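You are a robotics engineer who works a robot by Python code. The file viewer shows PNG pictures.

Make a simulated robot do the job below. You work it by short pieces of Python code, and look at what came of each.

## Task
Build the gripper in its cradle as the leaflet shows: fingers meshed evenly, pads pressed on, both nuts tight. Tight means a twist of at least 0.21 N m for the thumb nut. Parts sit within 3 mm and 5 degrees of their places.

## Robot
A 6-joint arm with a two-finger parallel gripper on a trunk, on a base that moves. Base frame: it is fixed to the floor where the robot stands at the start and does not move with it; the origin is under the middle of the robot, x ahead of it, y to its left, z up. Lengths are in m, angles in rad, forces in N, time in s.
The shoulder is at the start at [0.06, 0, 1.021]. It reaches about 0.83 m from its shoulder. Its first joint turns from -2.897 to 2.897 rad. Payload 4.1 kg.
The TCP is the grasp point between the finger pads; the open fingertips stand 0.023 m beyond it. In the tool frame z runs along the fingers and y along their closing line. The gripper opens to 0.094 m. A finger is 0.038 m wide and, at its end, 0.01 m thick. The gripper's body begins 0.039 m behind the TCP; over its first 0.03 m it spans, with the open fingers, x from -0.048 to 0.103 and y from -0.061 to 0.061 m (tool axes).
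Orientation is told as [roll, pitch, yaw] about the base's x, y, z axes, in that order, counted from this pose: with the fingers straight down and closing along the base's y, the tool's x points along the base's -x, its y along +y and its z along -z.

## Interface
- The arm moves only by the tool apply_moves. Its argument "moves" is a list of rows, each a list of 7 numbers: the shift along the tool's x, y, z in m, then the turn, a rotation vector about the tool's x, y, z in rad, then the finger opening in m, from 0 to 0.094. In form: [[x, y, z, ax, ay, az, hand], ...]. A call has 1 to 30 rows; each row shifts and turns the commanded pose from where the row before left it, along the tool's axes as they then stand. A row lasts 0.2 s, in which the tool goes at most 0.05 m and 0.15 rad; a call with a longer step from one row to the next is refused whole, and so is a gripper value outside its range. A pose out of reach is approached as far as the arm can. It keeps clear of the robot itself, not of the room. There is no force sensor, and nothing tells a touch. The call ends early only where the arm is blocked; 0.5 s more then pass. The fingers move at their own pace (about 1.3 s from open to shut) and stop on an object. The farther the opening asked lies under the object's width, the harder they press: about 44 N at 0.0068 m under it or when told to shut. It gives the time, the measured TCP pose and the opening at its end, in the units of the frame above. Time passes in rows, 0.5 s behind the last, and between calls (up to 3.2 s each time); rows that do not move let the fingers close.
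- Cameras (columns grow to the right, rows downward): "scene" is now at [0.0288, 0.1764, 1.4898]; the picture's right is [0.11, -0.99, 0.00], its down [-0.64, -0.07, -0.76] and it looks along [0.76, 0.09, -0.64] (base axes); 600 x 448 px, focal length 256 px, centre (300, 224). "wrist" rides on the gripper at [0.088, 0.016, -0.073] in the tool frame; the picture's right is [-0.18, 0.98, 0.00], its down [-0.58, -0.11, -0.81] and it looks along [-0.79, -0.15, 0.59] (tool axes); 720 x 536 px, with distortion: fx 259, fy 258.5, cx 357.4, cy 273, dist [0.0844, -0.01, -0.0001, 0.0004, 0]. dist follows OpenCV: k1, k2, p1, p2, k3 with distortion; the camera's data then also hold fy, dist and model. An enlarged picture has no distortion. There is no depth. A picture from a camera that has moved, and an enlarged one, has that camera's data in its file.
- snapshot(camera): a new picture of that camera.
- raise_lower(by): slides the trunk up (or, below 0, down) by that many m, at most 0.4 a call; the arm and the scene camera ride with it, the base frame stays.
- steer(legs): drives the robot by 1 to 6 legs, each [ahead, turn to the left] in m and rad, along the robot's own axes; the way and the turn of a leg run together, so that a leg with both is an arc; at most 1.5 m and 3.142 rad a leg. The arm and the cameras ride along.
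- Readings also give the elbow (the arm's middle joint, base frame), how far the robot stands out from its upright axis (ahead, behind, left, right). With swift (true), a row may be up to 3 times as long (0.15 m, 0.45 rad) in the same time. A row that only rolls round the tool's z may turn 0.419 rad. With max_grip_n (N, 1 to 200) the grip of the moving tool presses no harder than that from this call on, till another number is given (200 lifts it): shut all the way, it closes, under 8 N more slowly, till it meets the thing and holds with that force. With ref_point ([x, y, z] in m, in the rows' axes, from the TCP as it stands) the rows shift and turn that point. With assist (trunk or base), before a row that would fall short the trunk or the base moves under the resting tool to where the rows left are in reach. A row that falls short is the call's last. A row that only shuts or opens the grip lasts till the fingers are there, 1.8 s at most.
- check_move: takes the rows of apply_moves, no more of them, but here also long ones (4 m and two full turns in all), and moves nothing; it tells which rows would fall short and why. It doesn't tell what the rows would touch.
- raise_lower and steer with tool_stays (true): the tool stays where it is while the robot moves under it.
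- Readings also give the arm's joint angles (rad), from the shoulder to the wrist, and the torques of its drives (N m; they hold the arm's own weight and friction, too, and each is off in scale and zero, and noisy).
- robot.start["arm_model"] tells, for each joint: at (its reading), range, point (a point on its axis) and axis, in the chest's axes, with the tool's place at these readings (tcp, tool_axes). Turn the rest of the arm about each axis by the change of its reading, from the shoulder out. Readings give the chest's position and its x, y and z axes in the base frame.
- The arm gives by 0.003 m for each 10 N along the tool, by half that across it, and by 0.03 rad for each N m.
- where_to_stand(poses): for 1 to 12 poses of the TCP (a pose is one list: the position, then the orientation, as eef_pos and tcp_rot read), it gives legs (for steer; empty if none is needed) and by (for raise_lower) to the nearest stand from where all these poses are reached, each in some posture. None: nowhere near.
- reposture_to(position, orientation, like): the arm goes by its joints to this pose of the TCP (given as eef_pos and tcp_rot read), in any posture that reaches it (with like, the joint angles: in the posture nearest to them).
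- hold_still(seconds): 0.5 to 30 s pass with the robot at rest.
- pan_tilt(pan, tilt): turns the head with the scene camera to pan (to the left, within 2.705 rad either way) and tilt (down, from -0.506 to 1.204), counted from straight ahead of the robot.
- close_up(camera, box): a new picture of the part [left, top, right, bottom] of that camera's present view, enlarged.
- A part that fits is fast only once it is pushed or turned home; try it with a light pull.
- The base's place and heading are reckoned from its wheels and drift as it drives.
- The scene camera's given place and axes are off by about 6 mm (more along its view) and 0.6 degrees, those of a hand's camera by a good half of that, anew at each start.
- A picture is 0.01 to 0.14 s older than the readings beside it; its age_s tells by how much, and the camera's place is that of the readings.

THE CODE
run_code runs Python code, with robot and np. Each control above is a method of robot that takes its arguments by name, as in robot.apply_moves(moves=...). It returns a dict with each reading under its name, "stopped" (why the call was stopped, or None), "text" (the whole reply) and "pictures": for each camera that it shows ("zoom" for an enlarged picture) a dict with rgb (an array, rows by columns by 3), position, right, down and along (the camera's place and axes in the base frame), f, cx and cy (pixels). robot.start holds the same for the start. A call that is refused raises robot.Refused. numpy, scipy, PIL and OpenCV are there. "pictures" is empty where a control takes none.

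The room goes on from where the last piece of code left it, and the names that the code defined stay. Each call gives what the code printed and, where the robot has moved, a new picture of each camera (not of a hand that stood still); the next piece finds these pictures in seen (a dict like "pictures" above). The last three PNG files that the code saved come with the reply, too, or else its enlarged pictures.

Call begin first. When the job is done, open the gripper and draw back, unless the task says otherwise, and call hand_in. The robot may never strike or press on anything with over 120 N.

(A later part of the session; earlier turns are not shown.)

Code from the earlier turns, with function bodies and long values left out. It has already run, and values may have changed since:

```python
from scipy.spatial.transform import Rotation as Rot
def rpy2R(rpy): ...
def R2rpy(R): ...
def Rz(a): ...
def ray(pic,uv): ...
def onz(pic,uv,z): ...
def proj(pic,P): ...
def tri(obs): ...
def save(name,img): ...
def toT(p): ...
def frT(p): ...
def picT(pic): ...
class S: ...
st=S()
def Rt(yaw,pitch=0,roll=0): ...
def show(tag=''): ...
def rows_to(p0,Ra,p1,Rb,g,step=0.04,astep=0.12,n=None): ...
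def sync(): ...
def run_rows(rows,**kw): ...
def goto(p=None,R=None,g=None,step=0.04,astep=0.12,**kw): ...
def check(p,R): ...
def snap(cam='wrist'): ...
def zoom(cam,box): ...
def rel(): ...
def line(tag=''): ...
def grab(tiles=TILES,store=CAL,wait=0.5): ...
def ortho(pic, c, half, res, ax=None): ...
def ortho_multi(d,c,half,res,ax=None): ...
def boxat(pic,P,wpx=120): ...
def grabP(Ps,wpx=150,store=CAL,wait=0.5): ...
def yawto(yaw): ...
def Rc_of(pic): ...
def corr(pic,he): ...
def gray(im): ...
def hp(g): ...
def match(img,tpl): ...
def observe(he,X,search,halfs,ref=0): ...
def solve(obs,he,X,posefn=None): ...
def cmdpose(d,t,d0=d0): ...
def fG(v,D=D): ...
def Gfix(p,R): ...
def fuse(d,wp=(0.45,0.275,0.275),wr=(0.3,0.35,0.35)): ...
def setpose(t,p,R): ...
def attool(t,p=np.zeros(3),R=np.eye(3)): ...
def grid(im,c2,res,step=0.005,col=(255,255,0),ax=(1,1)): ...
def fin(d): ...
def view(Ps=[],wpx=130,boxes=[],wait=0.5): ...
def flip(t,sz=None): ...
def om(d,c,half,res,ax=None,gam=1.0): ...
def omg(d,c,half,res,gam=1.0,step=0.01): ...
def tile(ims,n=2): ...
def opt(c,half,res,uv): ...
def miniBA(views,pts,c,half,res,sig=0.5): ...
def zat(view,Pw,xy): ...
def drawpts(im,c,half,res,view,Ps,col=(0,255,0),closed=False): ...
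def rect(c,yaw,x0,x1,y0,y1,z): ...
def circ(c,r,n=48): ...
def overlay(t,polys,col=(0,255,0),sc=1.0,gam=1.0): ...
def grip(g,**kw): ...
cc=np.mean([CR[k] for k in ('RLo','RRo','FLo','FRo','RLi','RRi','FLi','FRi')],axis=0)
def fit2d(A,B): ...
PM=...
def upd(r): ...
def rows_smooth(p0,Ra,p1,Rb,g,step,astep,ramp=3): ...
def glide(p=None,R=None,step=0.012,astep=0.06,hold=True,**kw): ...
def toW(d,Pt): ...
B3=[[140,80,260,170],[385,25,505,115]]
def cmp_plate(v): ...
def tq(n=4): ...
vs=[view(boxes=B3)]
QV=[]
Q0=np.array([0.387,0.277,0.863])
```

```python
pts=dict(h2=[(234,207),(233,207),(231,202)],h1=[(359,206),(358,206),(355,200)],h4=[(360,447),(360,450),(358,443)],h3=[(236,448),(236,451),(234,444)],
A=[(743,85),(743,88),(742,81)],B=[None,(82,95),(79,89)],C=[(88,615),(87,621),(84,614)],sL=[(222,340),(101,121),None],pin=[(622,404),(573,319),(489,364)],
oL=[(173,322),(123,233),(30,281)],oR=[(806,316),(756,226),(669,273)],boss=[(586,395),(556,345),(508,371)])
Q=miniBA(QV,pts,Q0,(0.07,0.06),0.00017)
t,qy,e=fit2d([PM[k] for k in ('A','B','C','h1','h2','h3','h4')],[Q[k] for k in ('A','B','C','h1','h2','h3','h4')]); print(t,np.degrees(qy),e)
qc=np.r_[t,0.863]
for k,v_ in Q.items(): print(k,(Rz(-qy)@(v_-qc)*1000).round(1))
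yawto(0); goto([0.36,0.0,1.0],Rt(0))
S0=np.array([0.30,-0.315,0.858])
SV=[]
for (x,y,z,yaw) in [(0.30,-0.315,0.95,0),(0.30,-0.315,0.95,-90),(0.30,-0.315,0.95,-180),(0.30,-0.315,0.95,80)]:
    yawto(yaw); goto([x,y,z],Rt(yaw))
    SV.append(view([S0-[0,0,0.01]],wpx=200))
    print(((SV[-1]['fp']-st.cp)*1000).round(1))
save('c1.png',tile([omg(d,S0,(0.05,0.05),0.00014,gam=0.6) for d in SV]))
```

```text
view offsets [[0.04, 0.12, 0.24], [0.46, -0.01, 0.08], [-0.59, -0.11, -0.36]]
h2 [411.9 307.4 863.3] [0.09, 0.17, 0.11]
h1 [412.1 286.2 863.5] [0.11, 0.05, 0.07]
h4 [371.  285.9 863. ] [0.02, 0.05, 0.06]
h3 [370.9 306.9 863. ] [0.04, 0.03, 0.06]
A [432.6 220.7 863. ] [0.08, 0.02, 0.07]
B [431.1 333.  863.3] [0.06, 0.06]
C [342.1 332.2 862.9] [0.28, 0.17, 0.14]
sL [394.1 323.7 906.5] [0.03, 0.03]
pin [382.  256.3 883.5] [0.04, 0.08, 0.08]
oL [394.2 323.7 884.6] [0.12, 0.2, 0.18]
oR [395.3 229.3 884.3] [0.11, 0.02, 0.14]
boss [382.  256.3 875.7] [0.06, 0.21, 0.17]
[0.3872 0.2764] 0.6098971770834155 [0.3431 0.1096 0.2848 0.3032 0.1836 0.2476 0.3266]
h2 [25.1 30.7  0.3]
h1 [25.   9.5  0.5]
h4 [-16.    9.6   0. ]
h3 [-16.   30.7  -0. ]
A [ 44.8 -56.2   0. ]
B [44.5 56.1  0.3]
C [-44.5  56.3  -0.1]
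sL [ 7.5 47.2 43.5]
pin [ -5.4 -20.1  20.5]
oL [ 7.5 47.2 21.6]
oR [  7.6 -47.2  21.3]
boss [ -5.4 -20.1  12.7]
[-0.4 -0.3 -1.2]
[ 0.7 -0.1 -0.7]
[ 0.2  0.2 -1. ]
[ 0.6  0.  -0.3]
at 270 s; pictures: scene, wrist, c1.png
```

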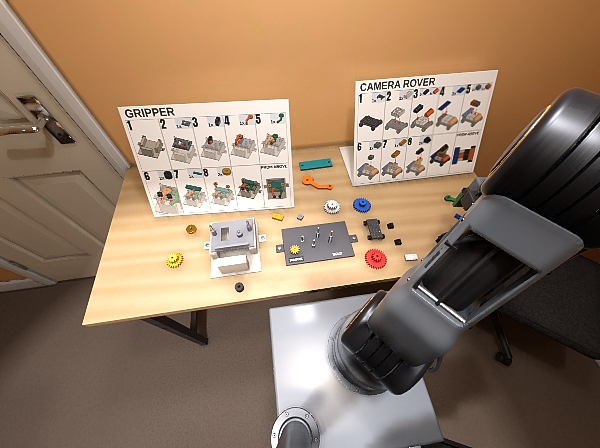

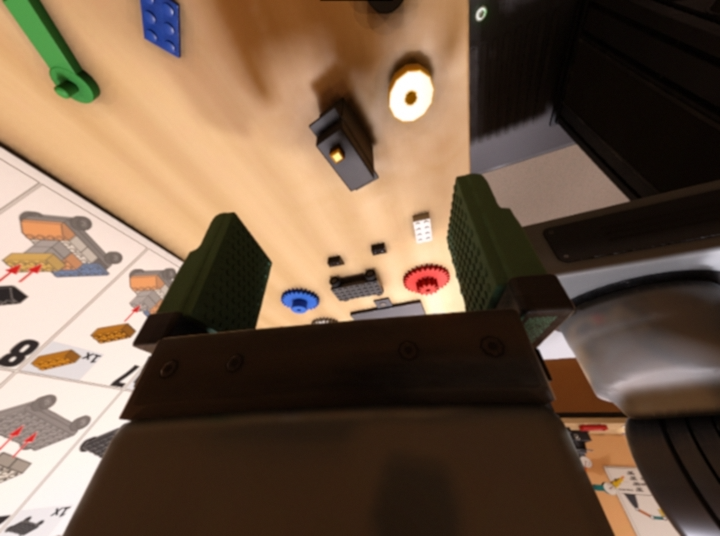

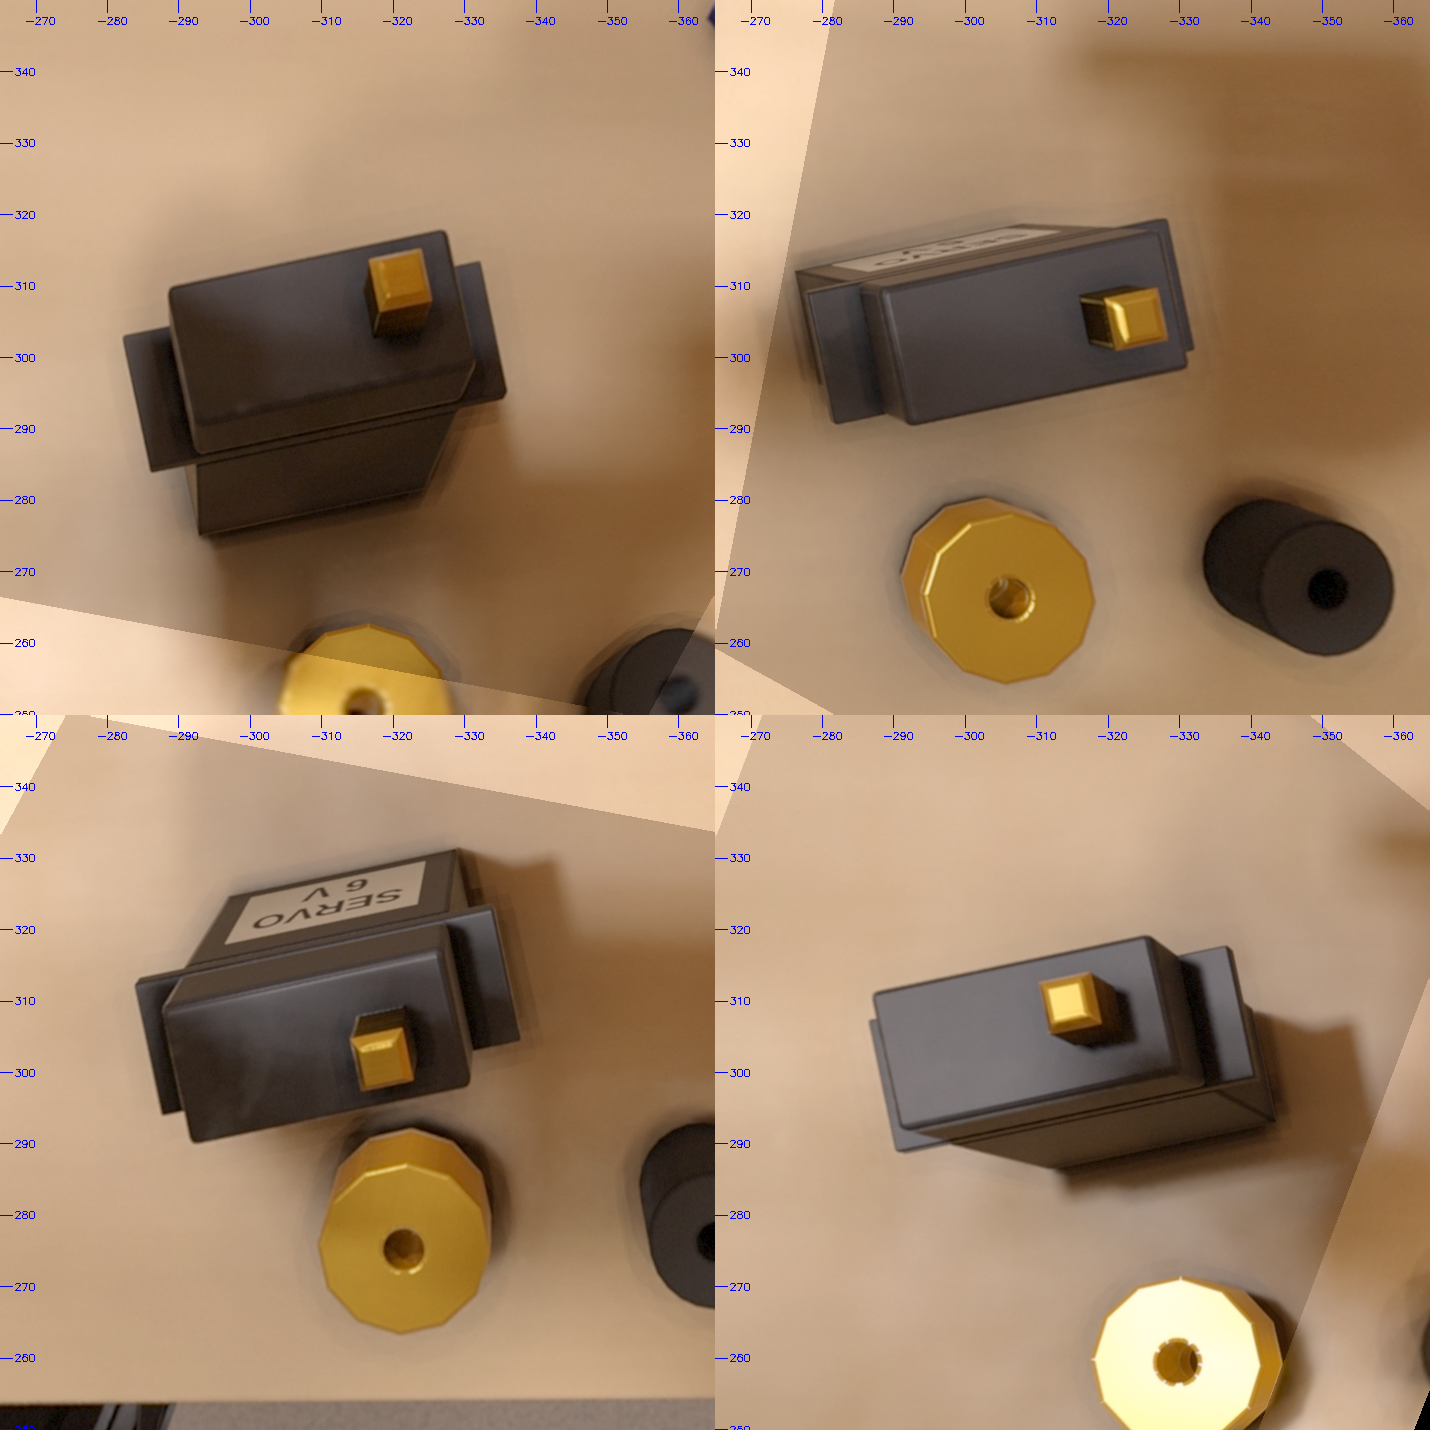

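```python
pts=dict(a=[(168,288),(164,286),(163,295),(158,279)],b=[(446,230),(446,230),(443,235),(435,220)],c=[(476,369),(473,367),(471,370),(466,357)],d=[(198,427),(193,426),(191,428),(185,414)],
fa=[(123,336),(92,293),(135,269),(154,305)],fb=[(481,262),(452,218),(493,194),(513,231)],fc=[(508,393),(479,350),(520,325),(541,362)],fd=[(151,467),(118,424),(162,399),(181,437)],
sh=[(399,277),(427,316),(381,351),(352,287)],ba=[None,(80,271),(230,181),None],bb=[None,(309,224),(461,133),None],bc=[(428,489),None,None,(561,406)],bd=[(200,537),None,None,(345,455)],
nut=[(365,708),(295,599),(404,535),(462,646)],pad=[(680,694),(612,589),(717,526),None])
SP=miniBA(SV,pts,S0,(0.05,0.05),0.00014)
sc=np.mean([SP[k] for k in ('a','b','c','d','fa','fb','fc','fd')],axis=0); sc[2]=np.mean([SP[k][2] for k in 'abcd'])
ex=SP['fa']-SP['fb']+SP['fd']-SP['fc']+SP['a']-SP['b']+SP['d']-SP['c']; sy=np.arctan2(ex[1],ex[0]); print(sc,np.degrees(sy))
for k,v_ in SP.items(): print(k,(Rz(-sy)@(v_-sc)*1000).round(1))
```

```text
view offsets [[0.38, 0.59, 0.56], [0.01, -0.46, -0.38], [0.14, 0.17, -0.04], [-1.01, -0.22, -0.03]]
a [ 309.7 -288.   859. ] [0.05, 0.36, 0.31, 0.11]
b [ 317.8 -326.8  859.3] [0.1, 0.09, 0.13, 0.1]
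c [ 298.7 -330.9  858.8] [0.19, 0.04, 0.09, 0.09]
d [ 290.7 -291.9  858.9] [0.33, 0.08, 0.14, 0.2]
fa [ 308.4 -281.   849.5] [0.04, 0.11, 0.07, 0.05]
fb [ 319.4 -333.9  849.5] [0.05, 0.06, 0.1, 0.03]
fc [ 300.1 -337.9  849.4] [0.04, 0.14, 0.13, 0.06]
fd [ 289.1 -284.9  849.3] [0.18, 0.13, 0.09, 0.1]
sh [ 306.3 -319.2  867.3] [0.33, 0.45, 0.21, 0.13]
ba [ 309.9 -288.   820.2] [0.02, 0.02]
bb [ 317.9 -328.   819.5] [0.01, 0.01]
bc [ 298.4 -331.4  821. ] [0.16, 0.16]
bd [ 290.8 -292.1  817.4] [0.49, 0.28]
nut [ 257.5 -319.1  832.6] [0.14, 0.05, 0.16, 0.13]
pad [ 259.5 -369.8  833.6] [0.09, 0.12, 0.03]
[ 0.3042 -0.3094  0.859 ] 101.71681826195655
a [19.9 -9.7  0. ]
b [-19.8  -9.7   0.3]
c [-19.9   9.7  -0.2]
d [19.9  9.7 -0.1]
fa [27.  -9.9 -9.5]
fb [-27.   -9.9  -9.5]
fc [-27.    9.9  -9.6]
fd [27.1  9.8 -9.7]
sh [-10.   -0.    8.3]
ba [ 19.8  -9.9 -38.8]
bb [-21.   -9.7 -39.5]
bc [-20.3  10.2 -38.1]
bd [ 19.7   9.6 -41.7]
nut [ -0.   47.7 -26.4]
pad [-50.   56.1 -25.4]
at 270 s; pictures: none, as the robot has not moved
```

```python
yawto(11.7)
goto([sc[0],sc[1],0.92],Rt(np.degrees(sy)-90),g=0.06)
glide([sc[0],sc[1],0.885],step=0.008,hold=False)
BS=[[265,120,425,240],[250,190,450,340]]
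v=view(boxes=BS); show()
def box3(c,yaw,hx,hy,z0,z1):
    a=rect(c,yaw,-hx,hx,-hy,hy,z0);b=rect(c,yaw,-hx,hx,-hy,hy,z1)
    return [a,b]+[np.array([a[i],b[i]]) for i in range(4)]
pol=box3(sc,sy,0.02,0.01,0.82,0.859)+[rect(sc,sy,-.027,.027,-.01,.01,0.8495)]
save('c1.png',np.hstack([overlay(t,pol,gam=0.6) for t in v['T']]))
```

```text
p [ 0.3028 -0.3092  0.8828] rpy [ 0.   -0.11 11.94] w 0.0599 | cmd-err mm [-1.45  0.17 -2.2 ] deg [ 0.02 -0.11  0.23] q [ 0.9   0.38  0.    2.07 -0.    0.69 -1.11] tq [ -0.35 -13.63  -0.6   -6.28   0.15   0.01  -0.05]
at 274 s; pictures: scene, wrist, c1.png
```

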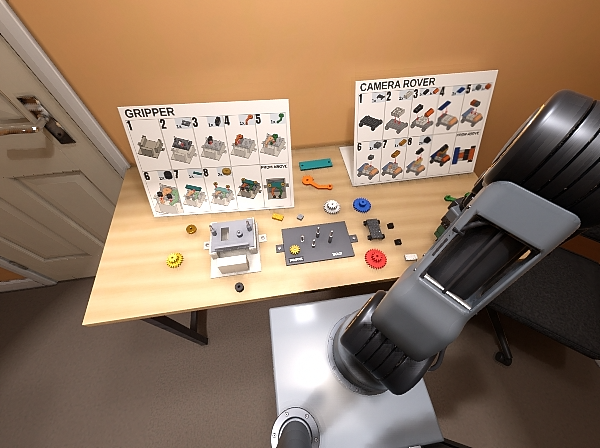

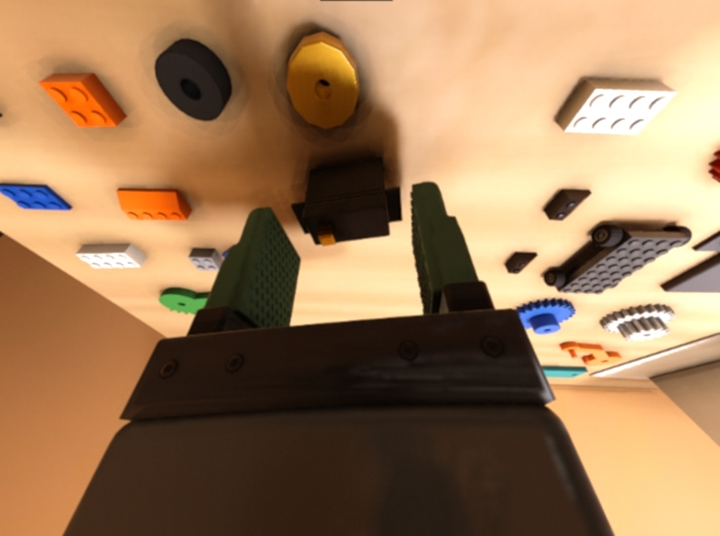

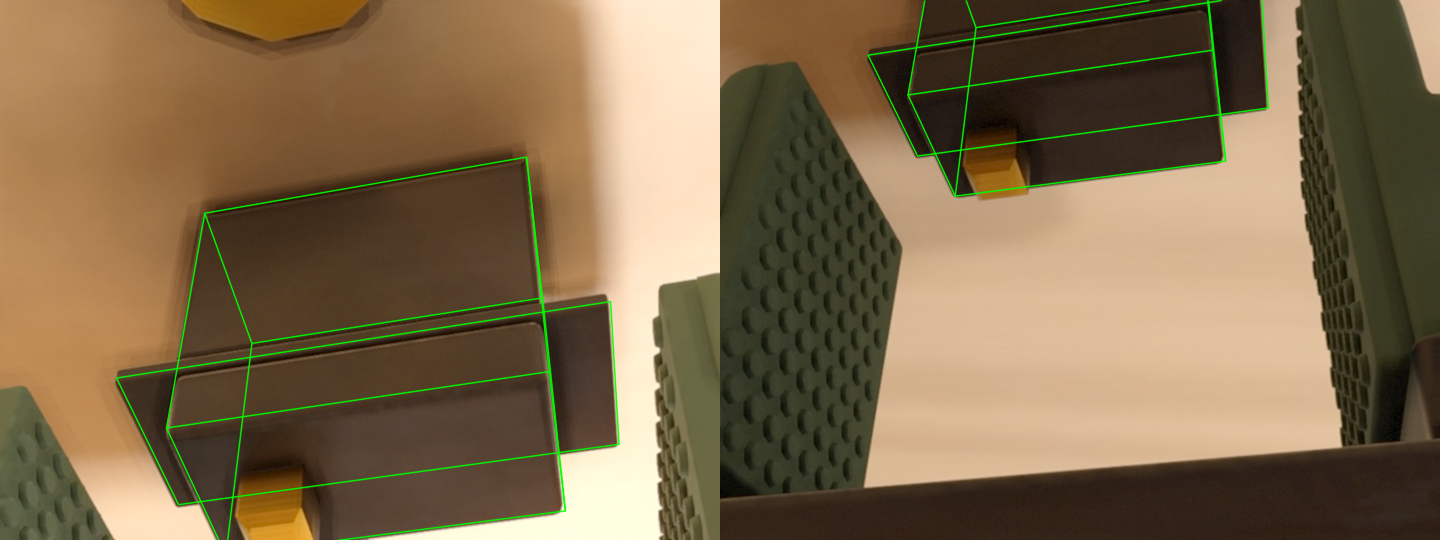

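```python
glide([sc[0]+0.0005,sc[1],0.8753],step=0.003,hold=False); show()
va=view(boxes=BS[:1])
print(grip(0.0)); show()
vb=view(boxes=BS[:1])
glide(st.cp+[0,0,0.006],step=0.003); vc=view(boxes=BS[:1],wait=1.5); show()
save('c1.png',tile([overlay(x['T'][0],pol if x is not vc else [],gam=0.6) for x in (va,vb,vc)]))
```

```text
p [ 0.3043 -0.3086  0.8747] rpy [ 0.    0.   11.94] w 0.0599 | cmd-err mm [-0.47  0.84 -0.6 ] deg [0.   0.   0.23] q [ 0.9   0.41  0.    2.07 -0.    0.67 -1.11] tq [ -0.07 -13.2   -0.07  -6.27   0.13  -0.09  -0.04]
0.0388
 p [ 0.3043 -0.3087  0.8747] rpy [ 0.   -0.11 11.94] w 0.0388 | cmd-err mm [-0.42  0.71 -0.6 ] deg [ 0.02 -0.11  0.23] q [ 0.9   0.41  0.    2.07 -0.    0.66 -1.11] tq [ -0.17 -13.7   -0.37  -6.06   0.11   0.02  -0.01]
 p [ 0.3056 -0.3086  0.8779] rpy [ 0.   -0.11 11.94] w 0.0388 | cmd-err mm [ 0.83  0.84 -3.4 ] deg [ 0.02 -0.11  0.23] q [ 0.9   0.4   0.    2.07 -0.    0.68 -1.11] tq [ -0.44 -13.51  -0.41  -6.14   0.17  -0.05   0.01]
at 282 s; pictures: scene, wrist, c1.png
```

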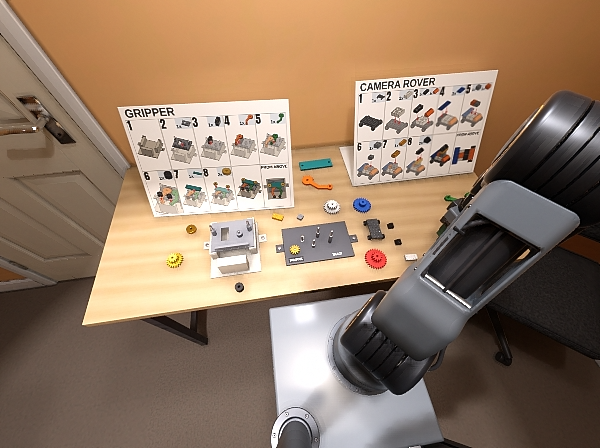

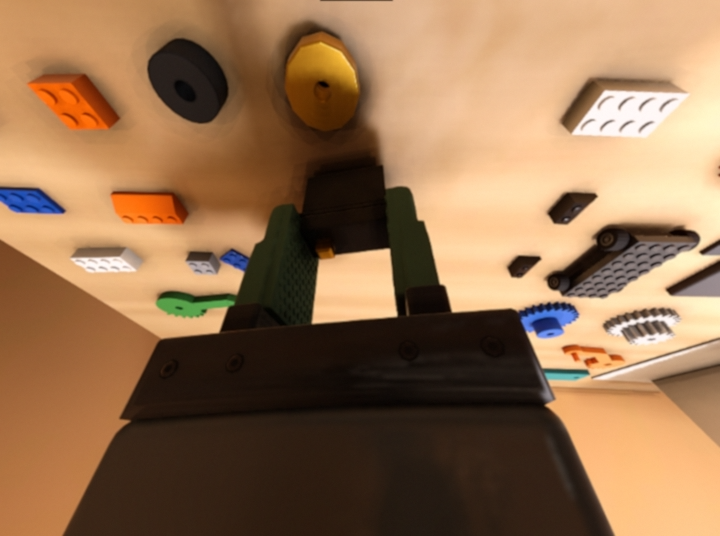

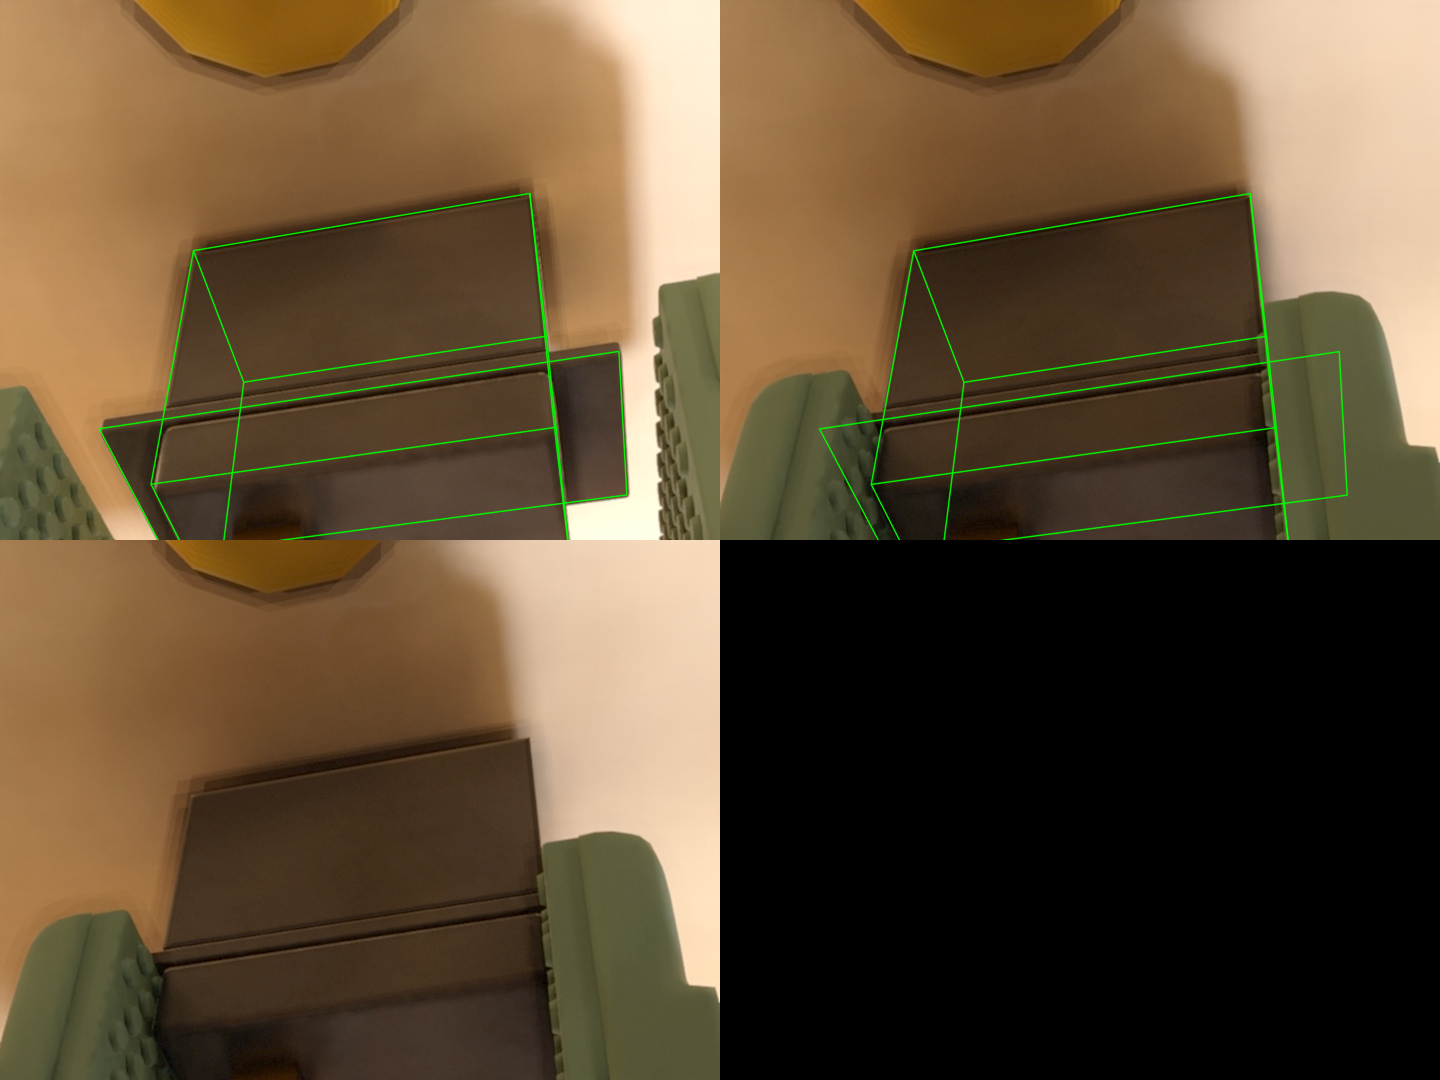

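```python
t0=attool(vc['tiles'][0])
for zz in (0.0535,0.0542,0.055):
    a=onz(t0,(191,255),zz);b=onz(t0,(530,197),zz); print(zz,a*1000,b*1000,np.linalg.norm(a-b)*1000)
def pl(x,y,z=0): return qc+Rz(qy)@np.array([x,y,z])/1000
wc=pl(4.5,20.1); print(wc)
glide([st.cp[0],st.cp[1],0.985],step=0.007)
glide([wc[0],wc[1],0.985],Rt(np.degrees(qy)-90),step=0.011); st.yaw=-90
glide([wc[0],wc[1],0.863+0.0542+0.006],step=0.005)
BW=[[280,125,400,215]]
v=view(boxes=BW); show()
save('c1.png',overlay(v['T'][0],[rect(qc,qy,-.016,.025,.0096,.0307,0.863)],sc=1.5,gam=0.8))
```

```text
0.0535 [ 11.036  -20.2513  53.5   ] [11.0075 19.8444 53.5   ] 40.09566640233166
0.0542 [ 10.5984 -20.485   54.2   ] [10.5697 19.8398 54.2   ] 40.324888154788624
0.055 [ 10.0983 -20.7522  55.    ] [10.0694 19.8346 55.    ] 40.58685587188231
[0.3915 0.2966 0.863 ]
 p [0.3901 0.2983 0.922 ] rpy [ -0.11   0.06 -88.95] w 0.0388 | cmd-err mm [-1.38  1.72 -1.2 ] deg [0.06 0.12 0.44] q [-0.74  0.43  0.    1.84  0.    0.86  2.29] tq [ -0.56 -15.44  -0.6   -7.42   0.14  -0.06  -0.04]
at 304 s; pictures: scene, wrist, c1.png
```

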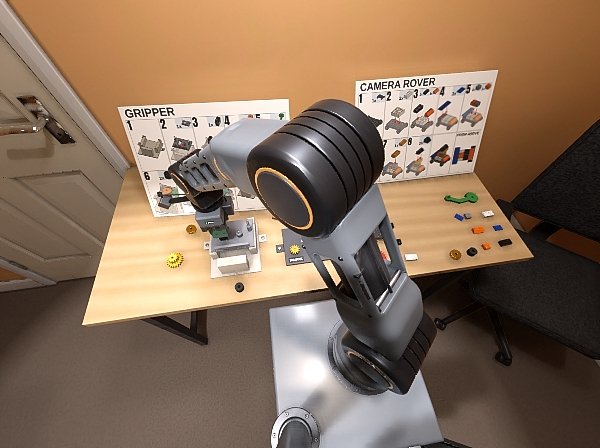

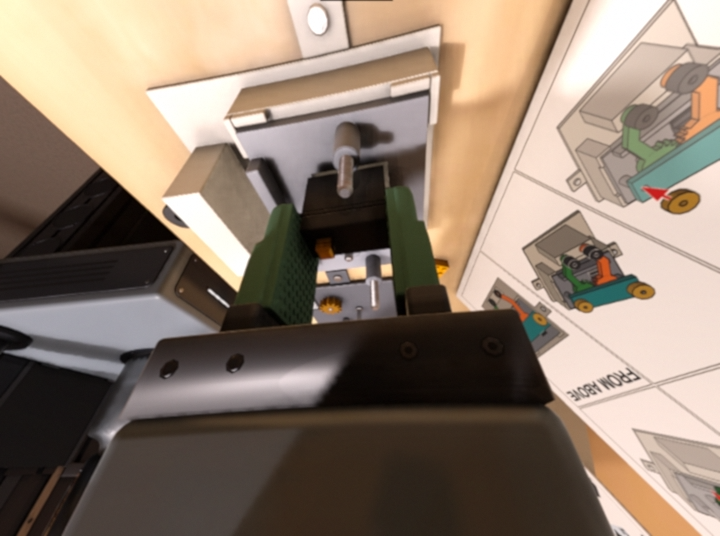

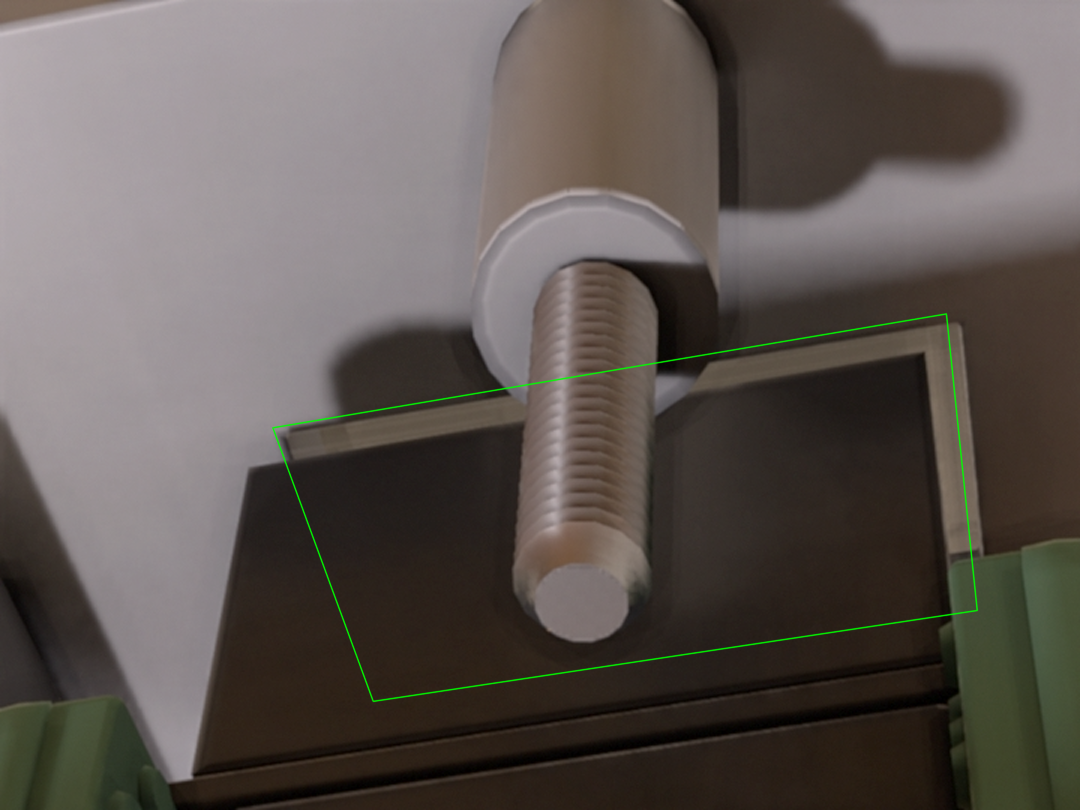

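```python
t0=attool(v['tiles'][0])
for zz in (0.0535,0.0542):
    a=onz(t0,np.array((248,468))/1.5,zz);b=onz(t0,np.array((925,352))/1.5,zz); print('servo',zz,a*1000,b*1000,np.linalg.norm(a-b)*1000)
print('expected plate z',v['fp'][2]-0.863)
for zz in (0.058,0.059,0.060):
    a=onz(t0,np.array((277,432))/1.5,zz);b=onz(t0,np.array((961,323))/1.5,zz); print('win',zz,a*1000,b*1000,np.linalg.norm(a-b)*1000)
```

```text
servo 0.0535 [ 10.943  -20.2557  53.5   ] [10.9289 19.8175 53.5   ] 40.07319719480385
servo 0.0542 [ 10.5049 -20.4895  54.2   ] [10.4907 19.8128 54.2   ] 40.30229049369993
expected plate z 0.05912332726789071
win 0.058 [ 10.1547 -19.2126  58.    ] [ 9.5451 22.0333 58.    ] 41.250371150577635
win 0.059 [  9.5448 -19.5265  59.    ] [ 8.9304 22.0442 59.    ] 41.575318963807774
win 0.06 [  8.9349 -19.8405  60.    ] [ 8.3157 22.0552 60.    ] 41.90026677703793
at 304 s; pictures: none, as the robot has not moved
```

```python
def tmove(dx=0,dy=0,dz=0,yaw=0,step=0.002,**kw):
    # mm in tool x,y ; dz mm up in world ; yaw deg world
    glide(st.cp+st.cR@np.array([dx,dy,0])/1000+[0,0,dz/1000],Rz(np.radians(yaw))@st.cR,step=step,**kw)
tmove(-1.6,1.5,-3,-0.7)
v=view(boxes=BW); show(); print('expected plate z',v['fp'][2]-0.863)
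save('c1.png',overlay(v['T'][0],[],sc=1.5,gam=0.7))
```

```text
p [0.39   0.2949 0.9187] rpy [ -0.11   0.17 -89.58] w 0.0388 | cmd-err mm [-2.94 -0.15 -1.5 ] deg [0.17 0.12 0.51] q [-0.73  0.44  0.    1.85  0.    0.86  2.29] tq [  0.15 -15.18  -0.69  -7.2    0.15  -0.07  -0.01]
expected plate z 0.056139523756706944
at 306 s; pictures: scene, wrist, c1.png
```

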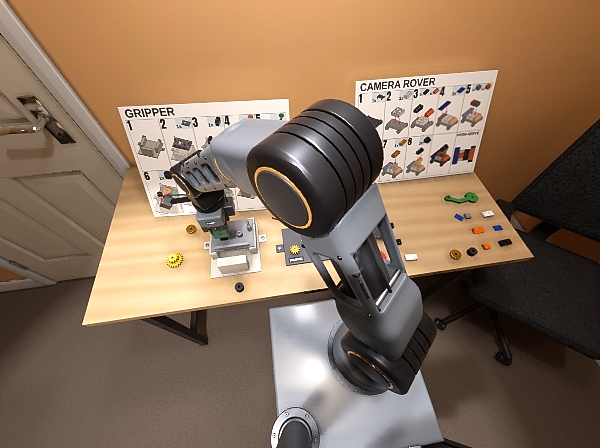

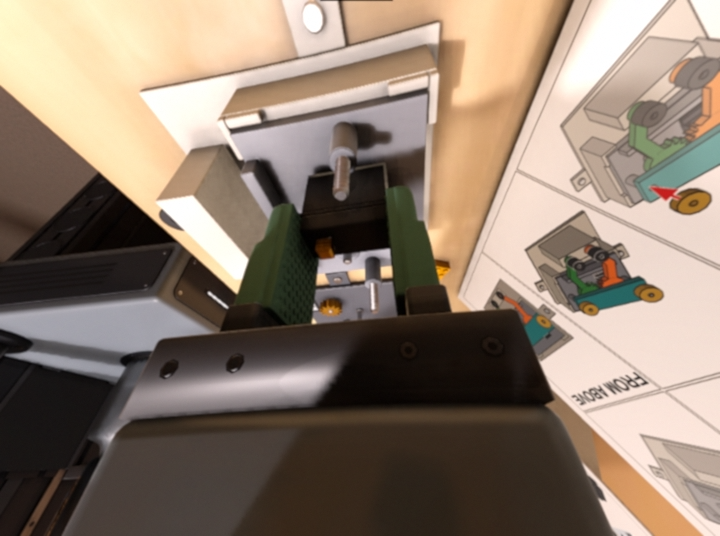

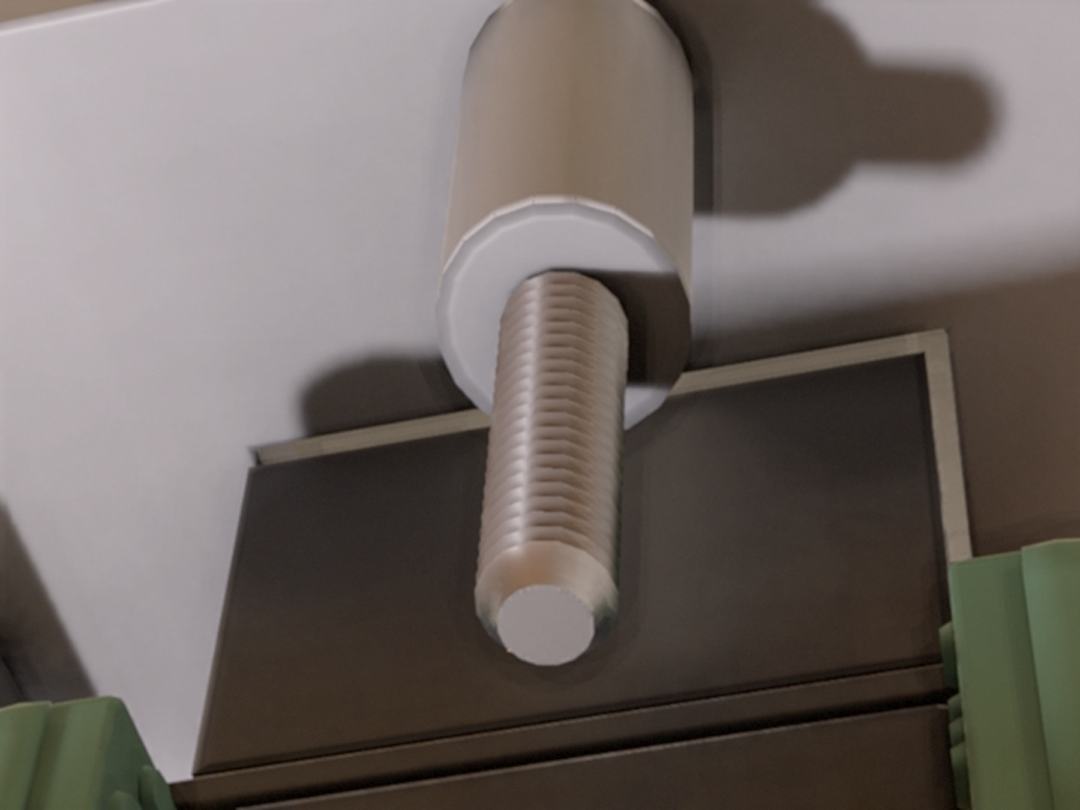

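```python
t0=attool(v['tiles'][0])
for zz in (0.055,0.056):
    a=onz(t0,np.array((249,449))/1.5,zz);b=onz(t0,np.array((946,329))/1.5,zz); print('win',zz,a*1000,b*1000,np.linalg.norm(a-b)*1000)
def Fz(base,n=3):
    t_=tq(n); r_=np.hypot(st.cp[0]-0.06,st.cp[1]); return (t_[1]-base[1])/r_,t_
def descend(total,dz=1.0,fmax=4.0,base=None,n=3,verbose=True):
    base=tq(4) if base is None else base
    done=0
    while done<total-1e-6:
        d=min(dz,total-done); glide(st.cp+[0,0,-d/1000],step=0.001); done+=d
        f,t_=Fz(base,n)
        if verbose: print('z %.4f F %.1f'%(st.cp[2],f),((st.p-st.cp)*1000).round(1),np.degrees(Rot.from_matrix(st.R@st.cR.T).as_rotvec()).round(2),t_)
        if f>fmax: return False,base
    return True,base
tmove(0.3,0.3,0)
ok,base=descend(5)
v=view(boxes=BW); save('c1.png',overlay(v['T'][0],[],sc=1.5,gam=0.7))
```

```text
win 0.055 [ 11.2139 -20.2694  55.    ] [11.1818 21.1294 55.    ] 41.398749324984884
win 0.056 [ 10.5978 -20.5994  56.    ] [10.5654 21.1333 56.    ] 41.73275942561432
z 0.9192 F -0.3 [-1.9  0.6 -1.1] [0.17 0.12 0.51] [ -0.25 -15.24  -0.33  -7.18   0.16  -0.1   -0.02]
z 0.9182 F -0.1 [-2.4  0.7 -2.1] [0.17 0.12 0.51] [ -0.29 -15.16  -0.36  -7.16   0.16  -0.07   0.03]
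z 0.9172 F -0.1 [-1.8  1.4 -1.9] [0.17 0.12 0.51] [ -0.38 -15.16  -0.35  -7.22   0.16  -0.09   0.01]
z 0.9162 F -0.0 [-1.6  1.7 -1.4] [0.17 0.12 0.51] [ -0.4  -15.13  -0.49  -7.28   0.19  -0.13   0.02]
z 0.9152 F -0.6 [-1.8  1.4 -1.6] [0.17 0.12 0.51] [ -0.03 -15.37  -0.44  -7.21   0.16  -0.09  -0.  ]
at 318 s; pictures: scene, wrist, c1.png
```

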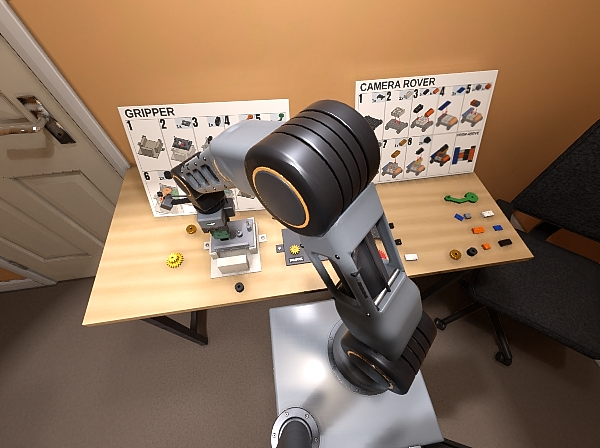

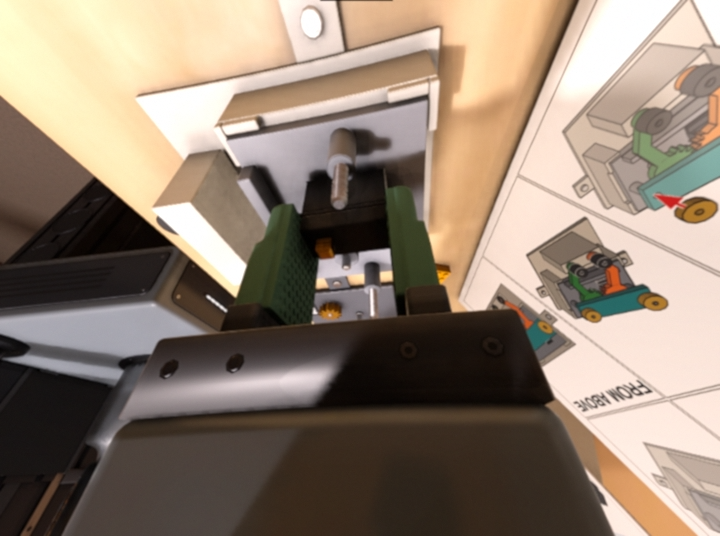

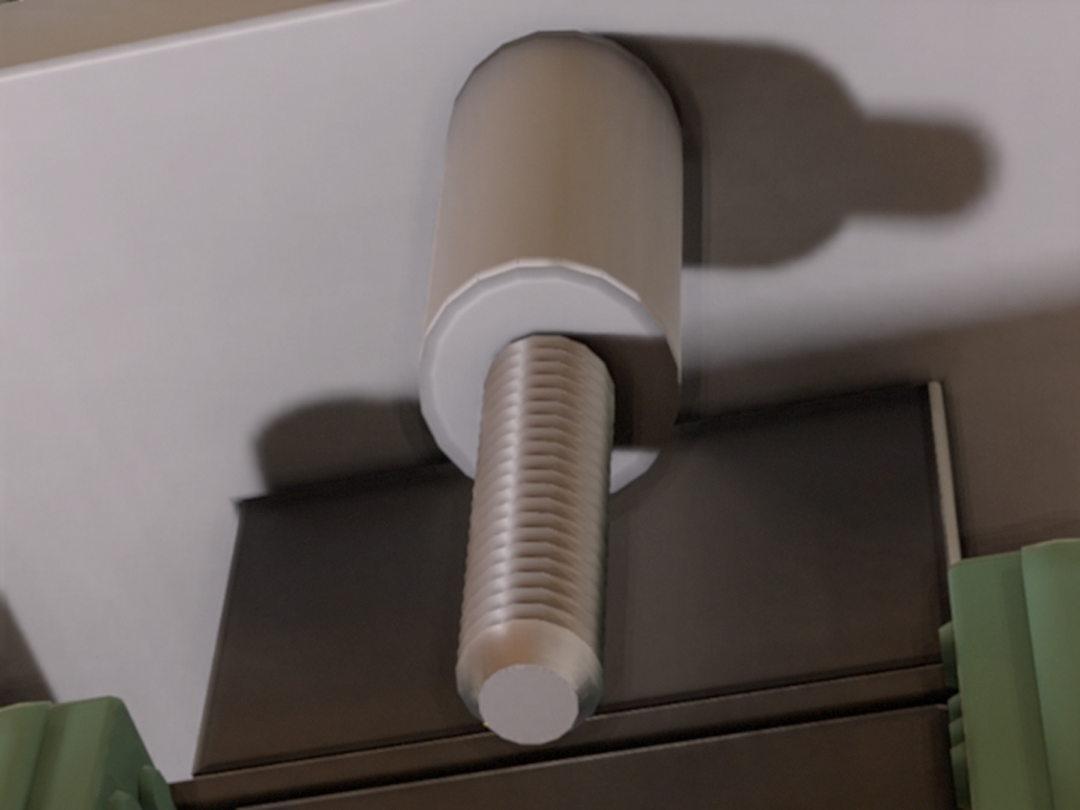

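```python
ok,_=descend(21,dz=3.5,base=base)
if ok: ok,_=descend(7,dz=1,fmax=6,base=base)
v=view(boxes=[[270,140,420,252]]); save('c1.png',overlay(v['T'][0],[],sc=1.5,gam=0.7))
```

```text
z 0.9117 F -0.6 [-2.7  0.5 -2.6] [0.17 0.12 0.51] [ -0.13 -15.37  -0.54  -7.1    0.16  -0.09  -0.02]
z 0.9082 F -1.3 [-1.5  0.6 -1.1] [0.17 0.12 0.51] [ -0.49 -15.69  -0.42  -6.93   0.14  -0.11  -0.01]
z 0.9047 F -0.3 [-1.4  2.  -2.8] [0.17 0.12 0.51] [ -0.29 -15.26  -0.32  -6.92   0.16  -0.09   0.  ]
z 0.9012 F -0.6 [-2.8  1.2 -2.2] [0.17 0.12 0.51] [ -0.24 -15.4   -0.43  -6.96   0.15  -0.09  -0.  ]
z 0.8977 F 0.7 [-2.   2.4 -2.1] [0.17 0.06 0.51] [ -1.   -14.83  -0.42  -5.86   0.42   0.23   0.04]
z 0.8942 F -0.9 [-1.2  1.6 -2.2] [0.17 0.12 0.51] [ -0.29 -15.54  -0.41  -7.01   0.15  -0.08  -0.01]
z 0.8932 F -1.3 [-2.   1.6 -3.1] [0.17 0.12 0.51] [ -0.07 -15.68  -0.4   -7.03   0.15  -0.06   0.01]
z 0.8922 F -0.2 [-2.2  2.2 -2.1] [0.17 0.12 0.51] [ -0.32 -15.19  -0.33  -6.91   0.22  -0.06  -0.01]
z 0.8912 F 2.0 [-2.2  2.2 -1.1] [0.17 0.06 0.51] [ -0.48 -14.22  -0.46  -6.37   0.21  -0.14   0.01]
z 0.8902 F 2.1 [-2.2  2.2 -0.1] [0.17 0.06 0.51] [ -0.44 -14.2   -0.33  -6.37   0.23  -0.13   0.  ]
z 0.8892 F 6.9 [-2.2  2.1  0.8] [0.17 0.06 0.51] [ -0.34 -12.06  -0.44  -5.3    0.25  -0.3   -0.02]
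at 344 s; pictures: scene, wrist, c1.png
```

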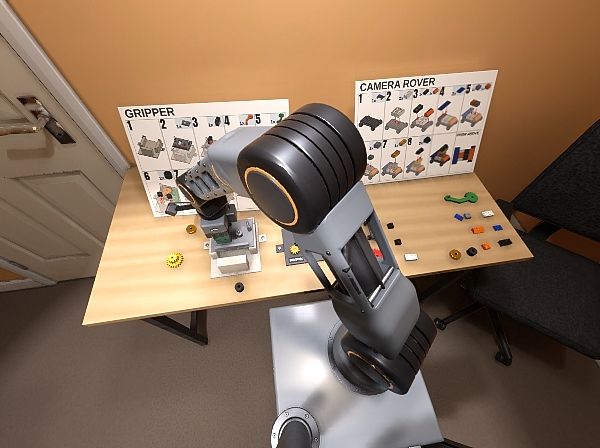

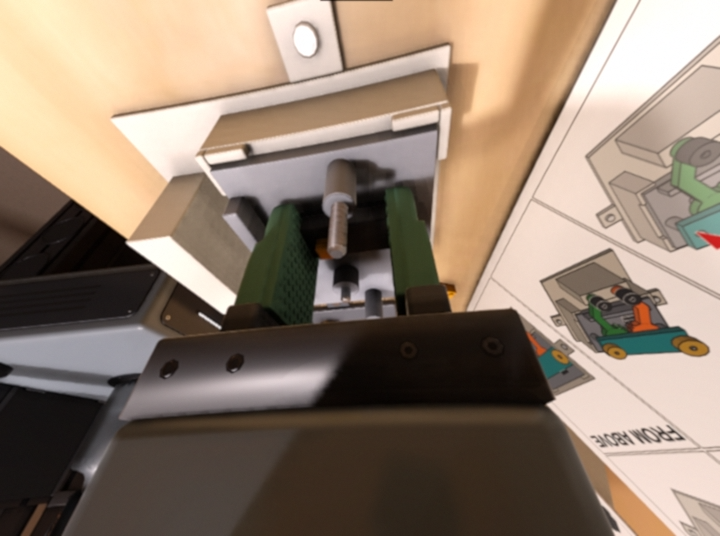

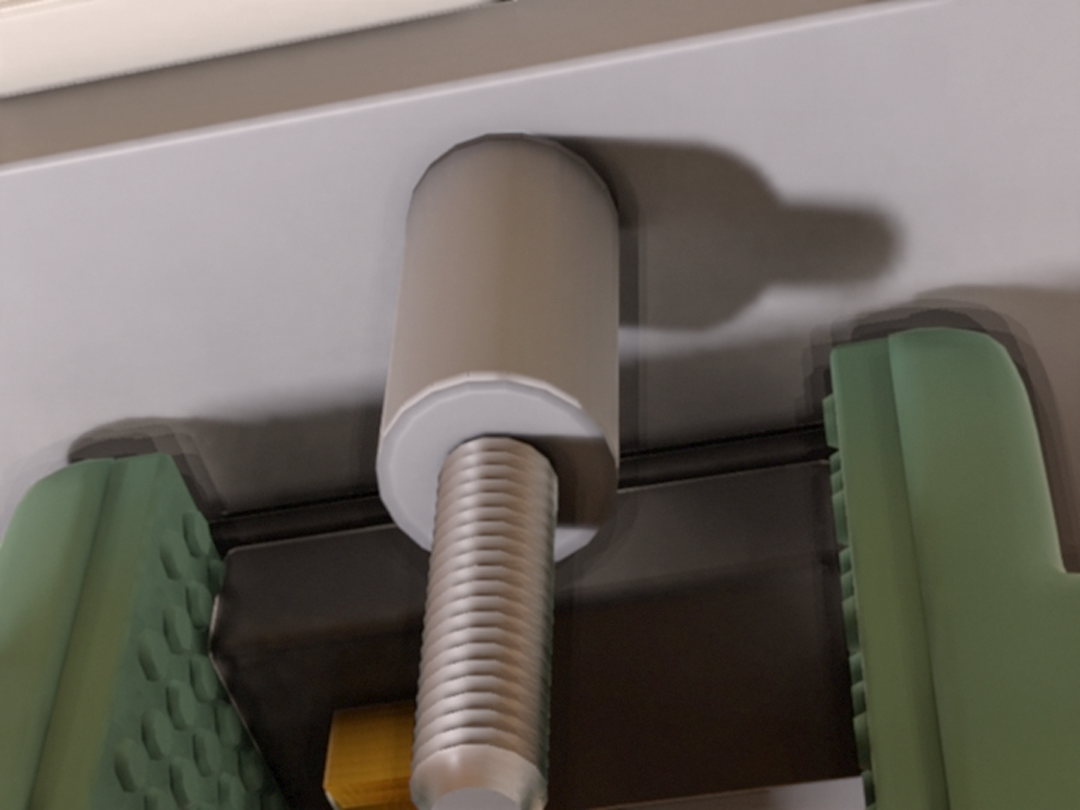

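```python
glide(st.cp+[0,0,0.0018],step=0.002)
print(grip(0.047))
glide(st.cp+[0,0,0.045],step=0.006,hold=False)
goto([0.385,0.28,0.965],g=0.07)
QV2=[]
Q1=np.array([0.385,0.277,0.875])
for (x,y,z,yaw) in [(0.385,0.277,0.965,-90),(0.385,0.285,0.965,0),(0.385,0.29,0.965,90)]:
    yawto(yaw); goto([x,y,z],Rt(yaw))
    QV2.append(view([pl(0,20,12),pl(-5,-20,12)],wpx=140))
    print(((QV2[-1]['fp']-st.cp)*1000).round(1))
save('c1.png',tile([omg(d,Q1,(0.055,0.04),0.00013,gam=0.7) for d in QV2]))
```

```text
0.0466
[-1.   1.1 -1. ]
[-0.8  0.4 -1.4]
[-1.2  0.5 -1.9]
at 357 s; pictures: scene, wrist, c1.png
```

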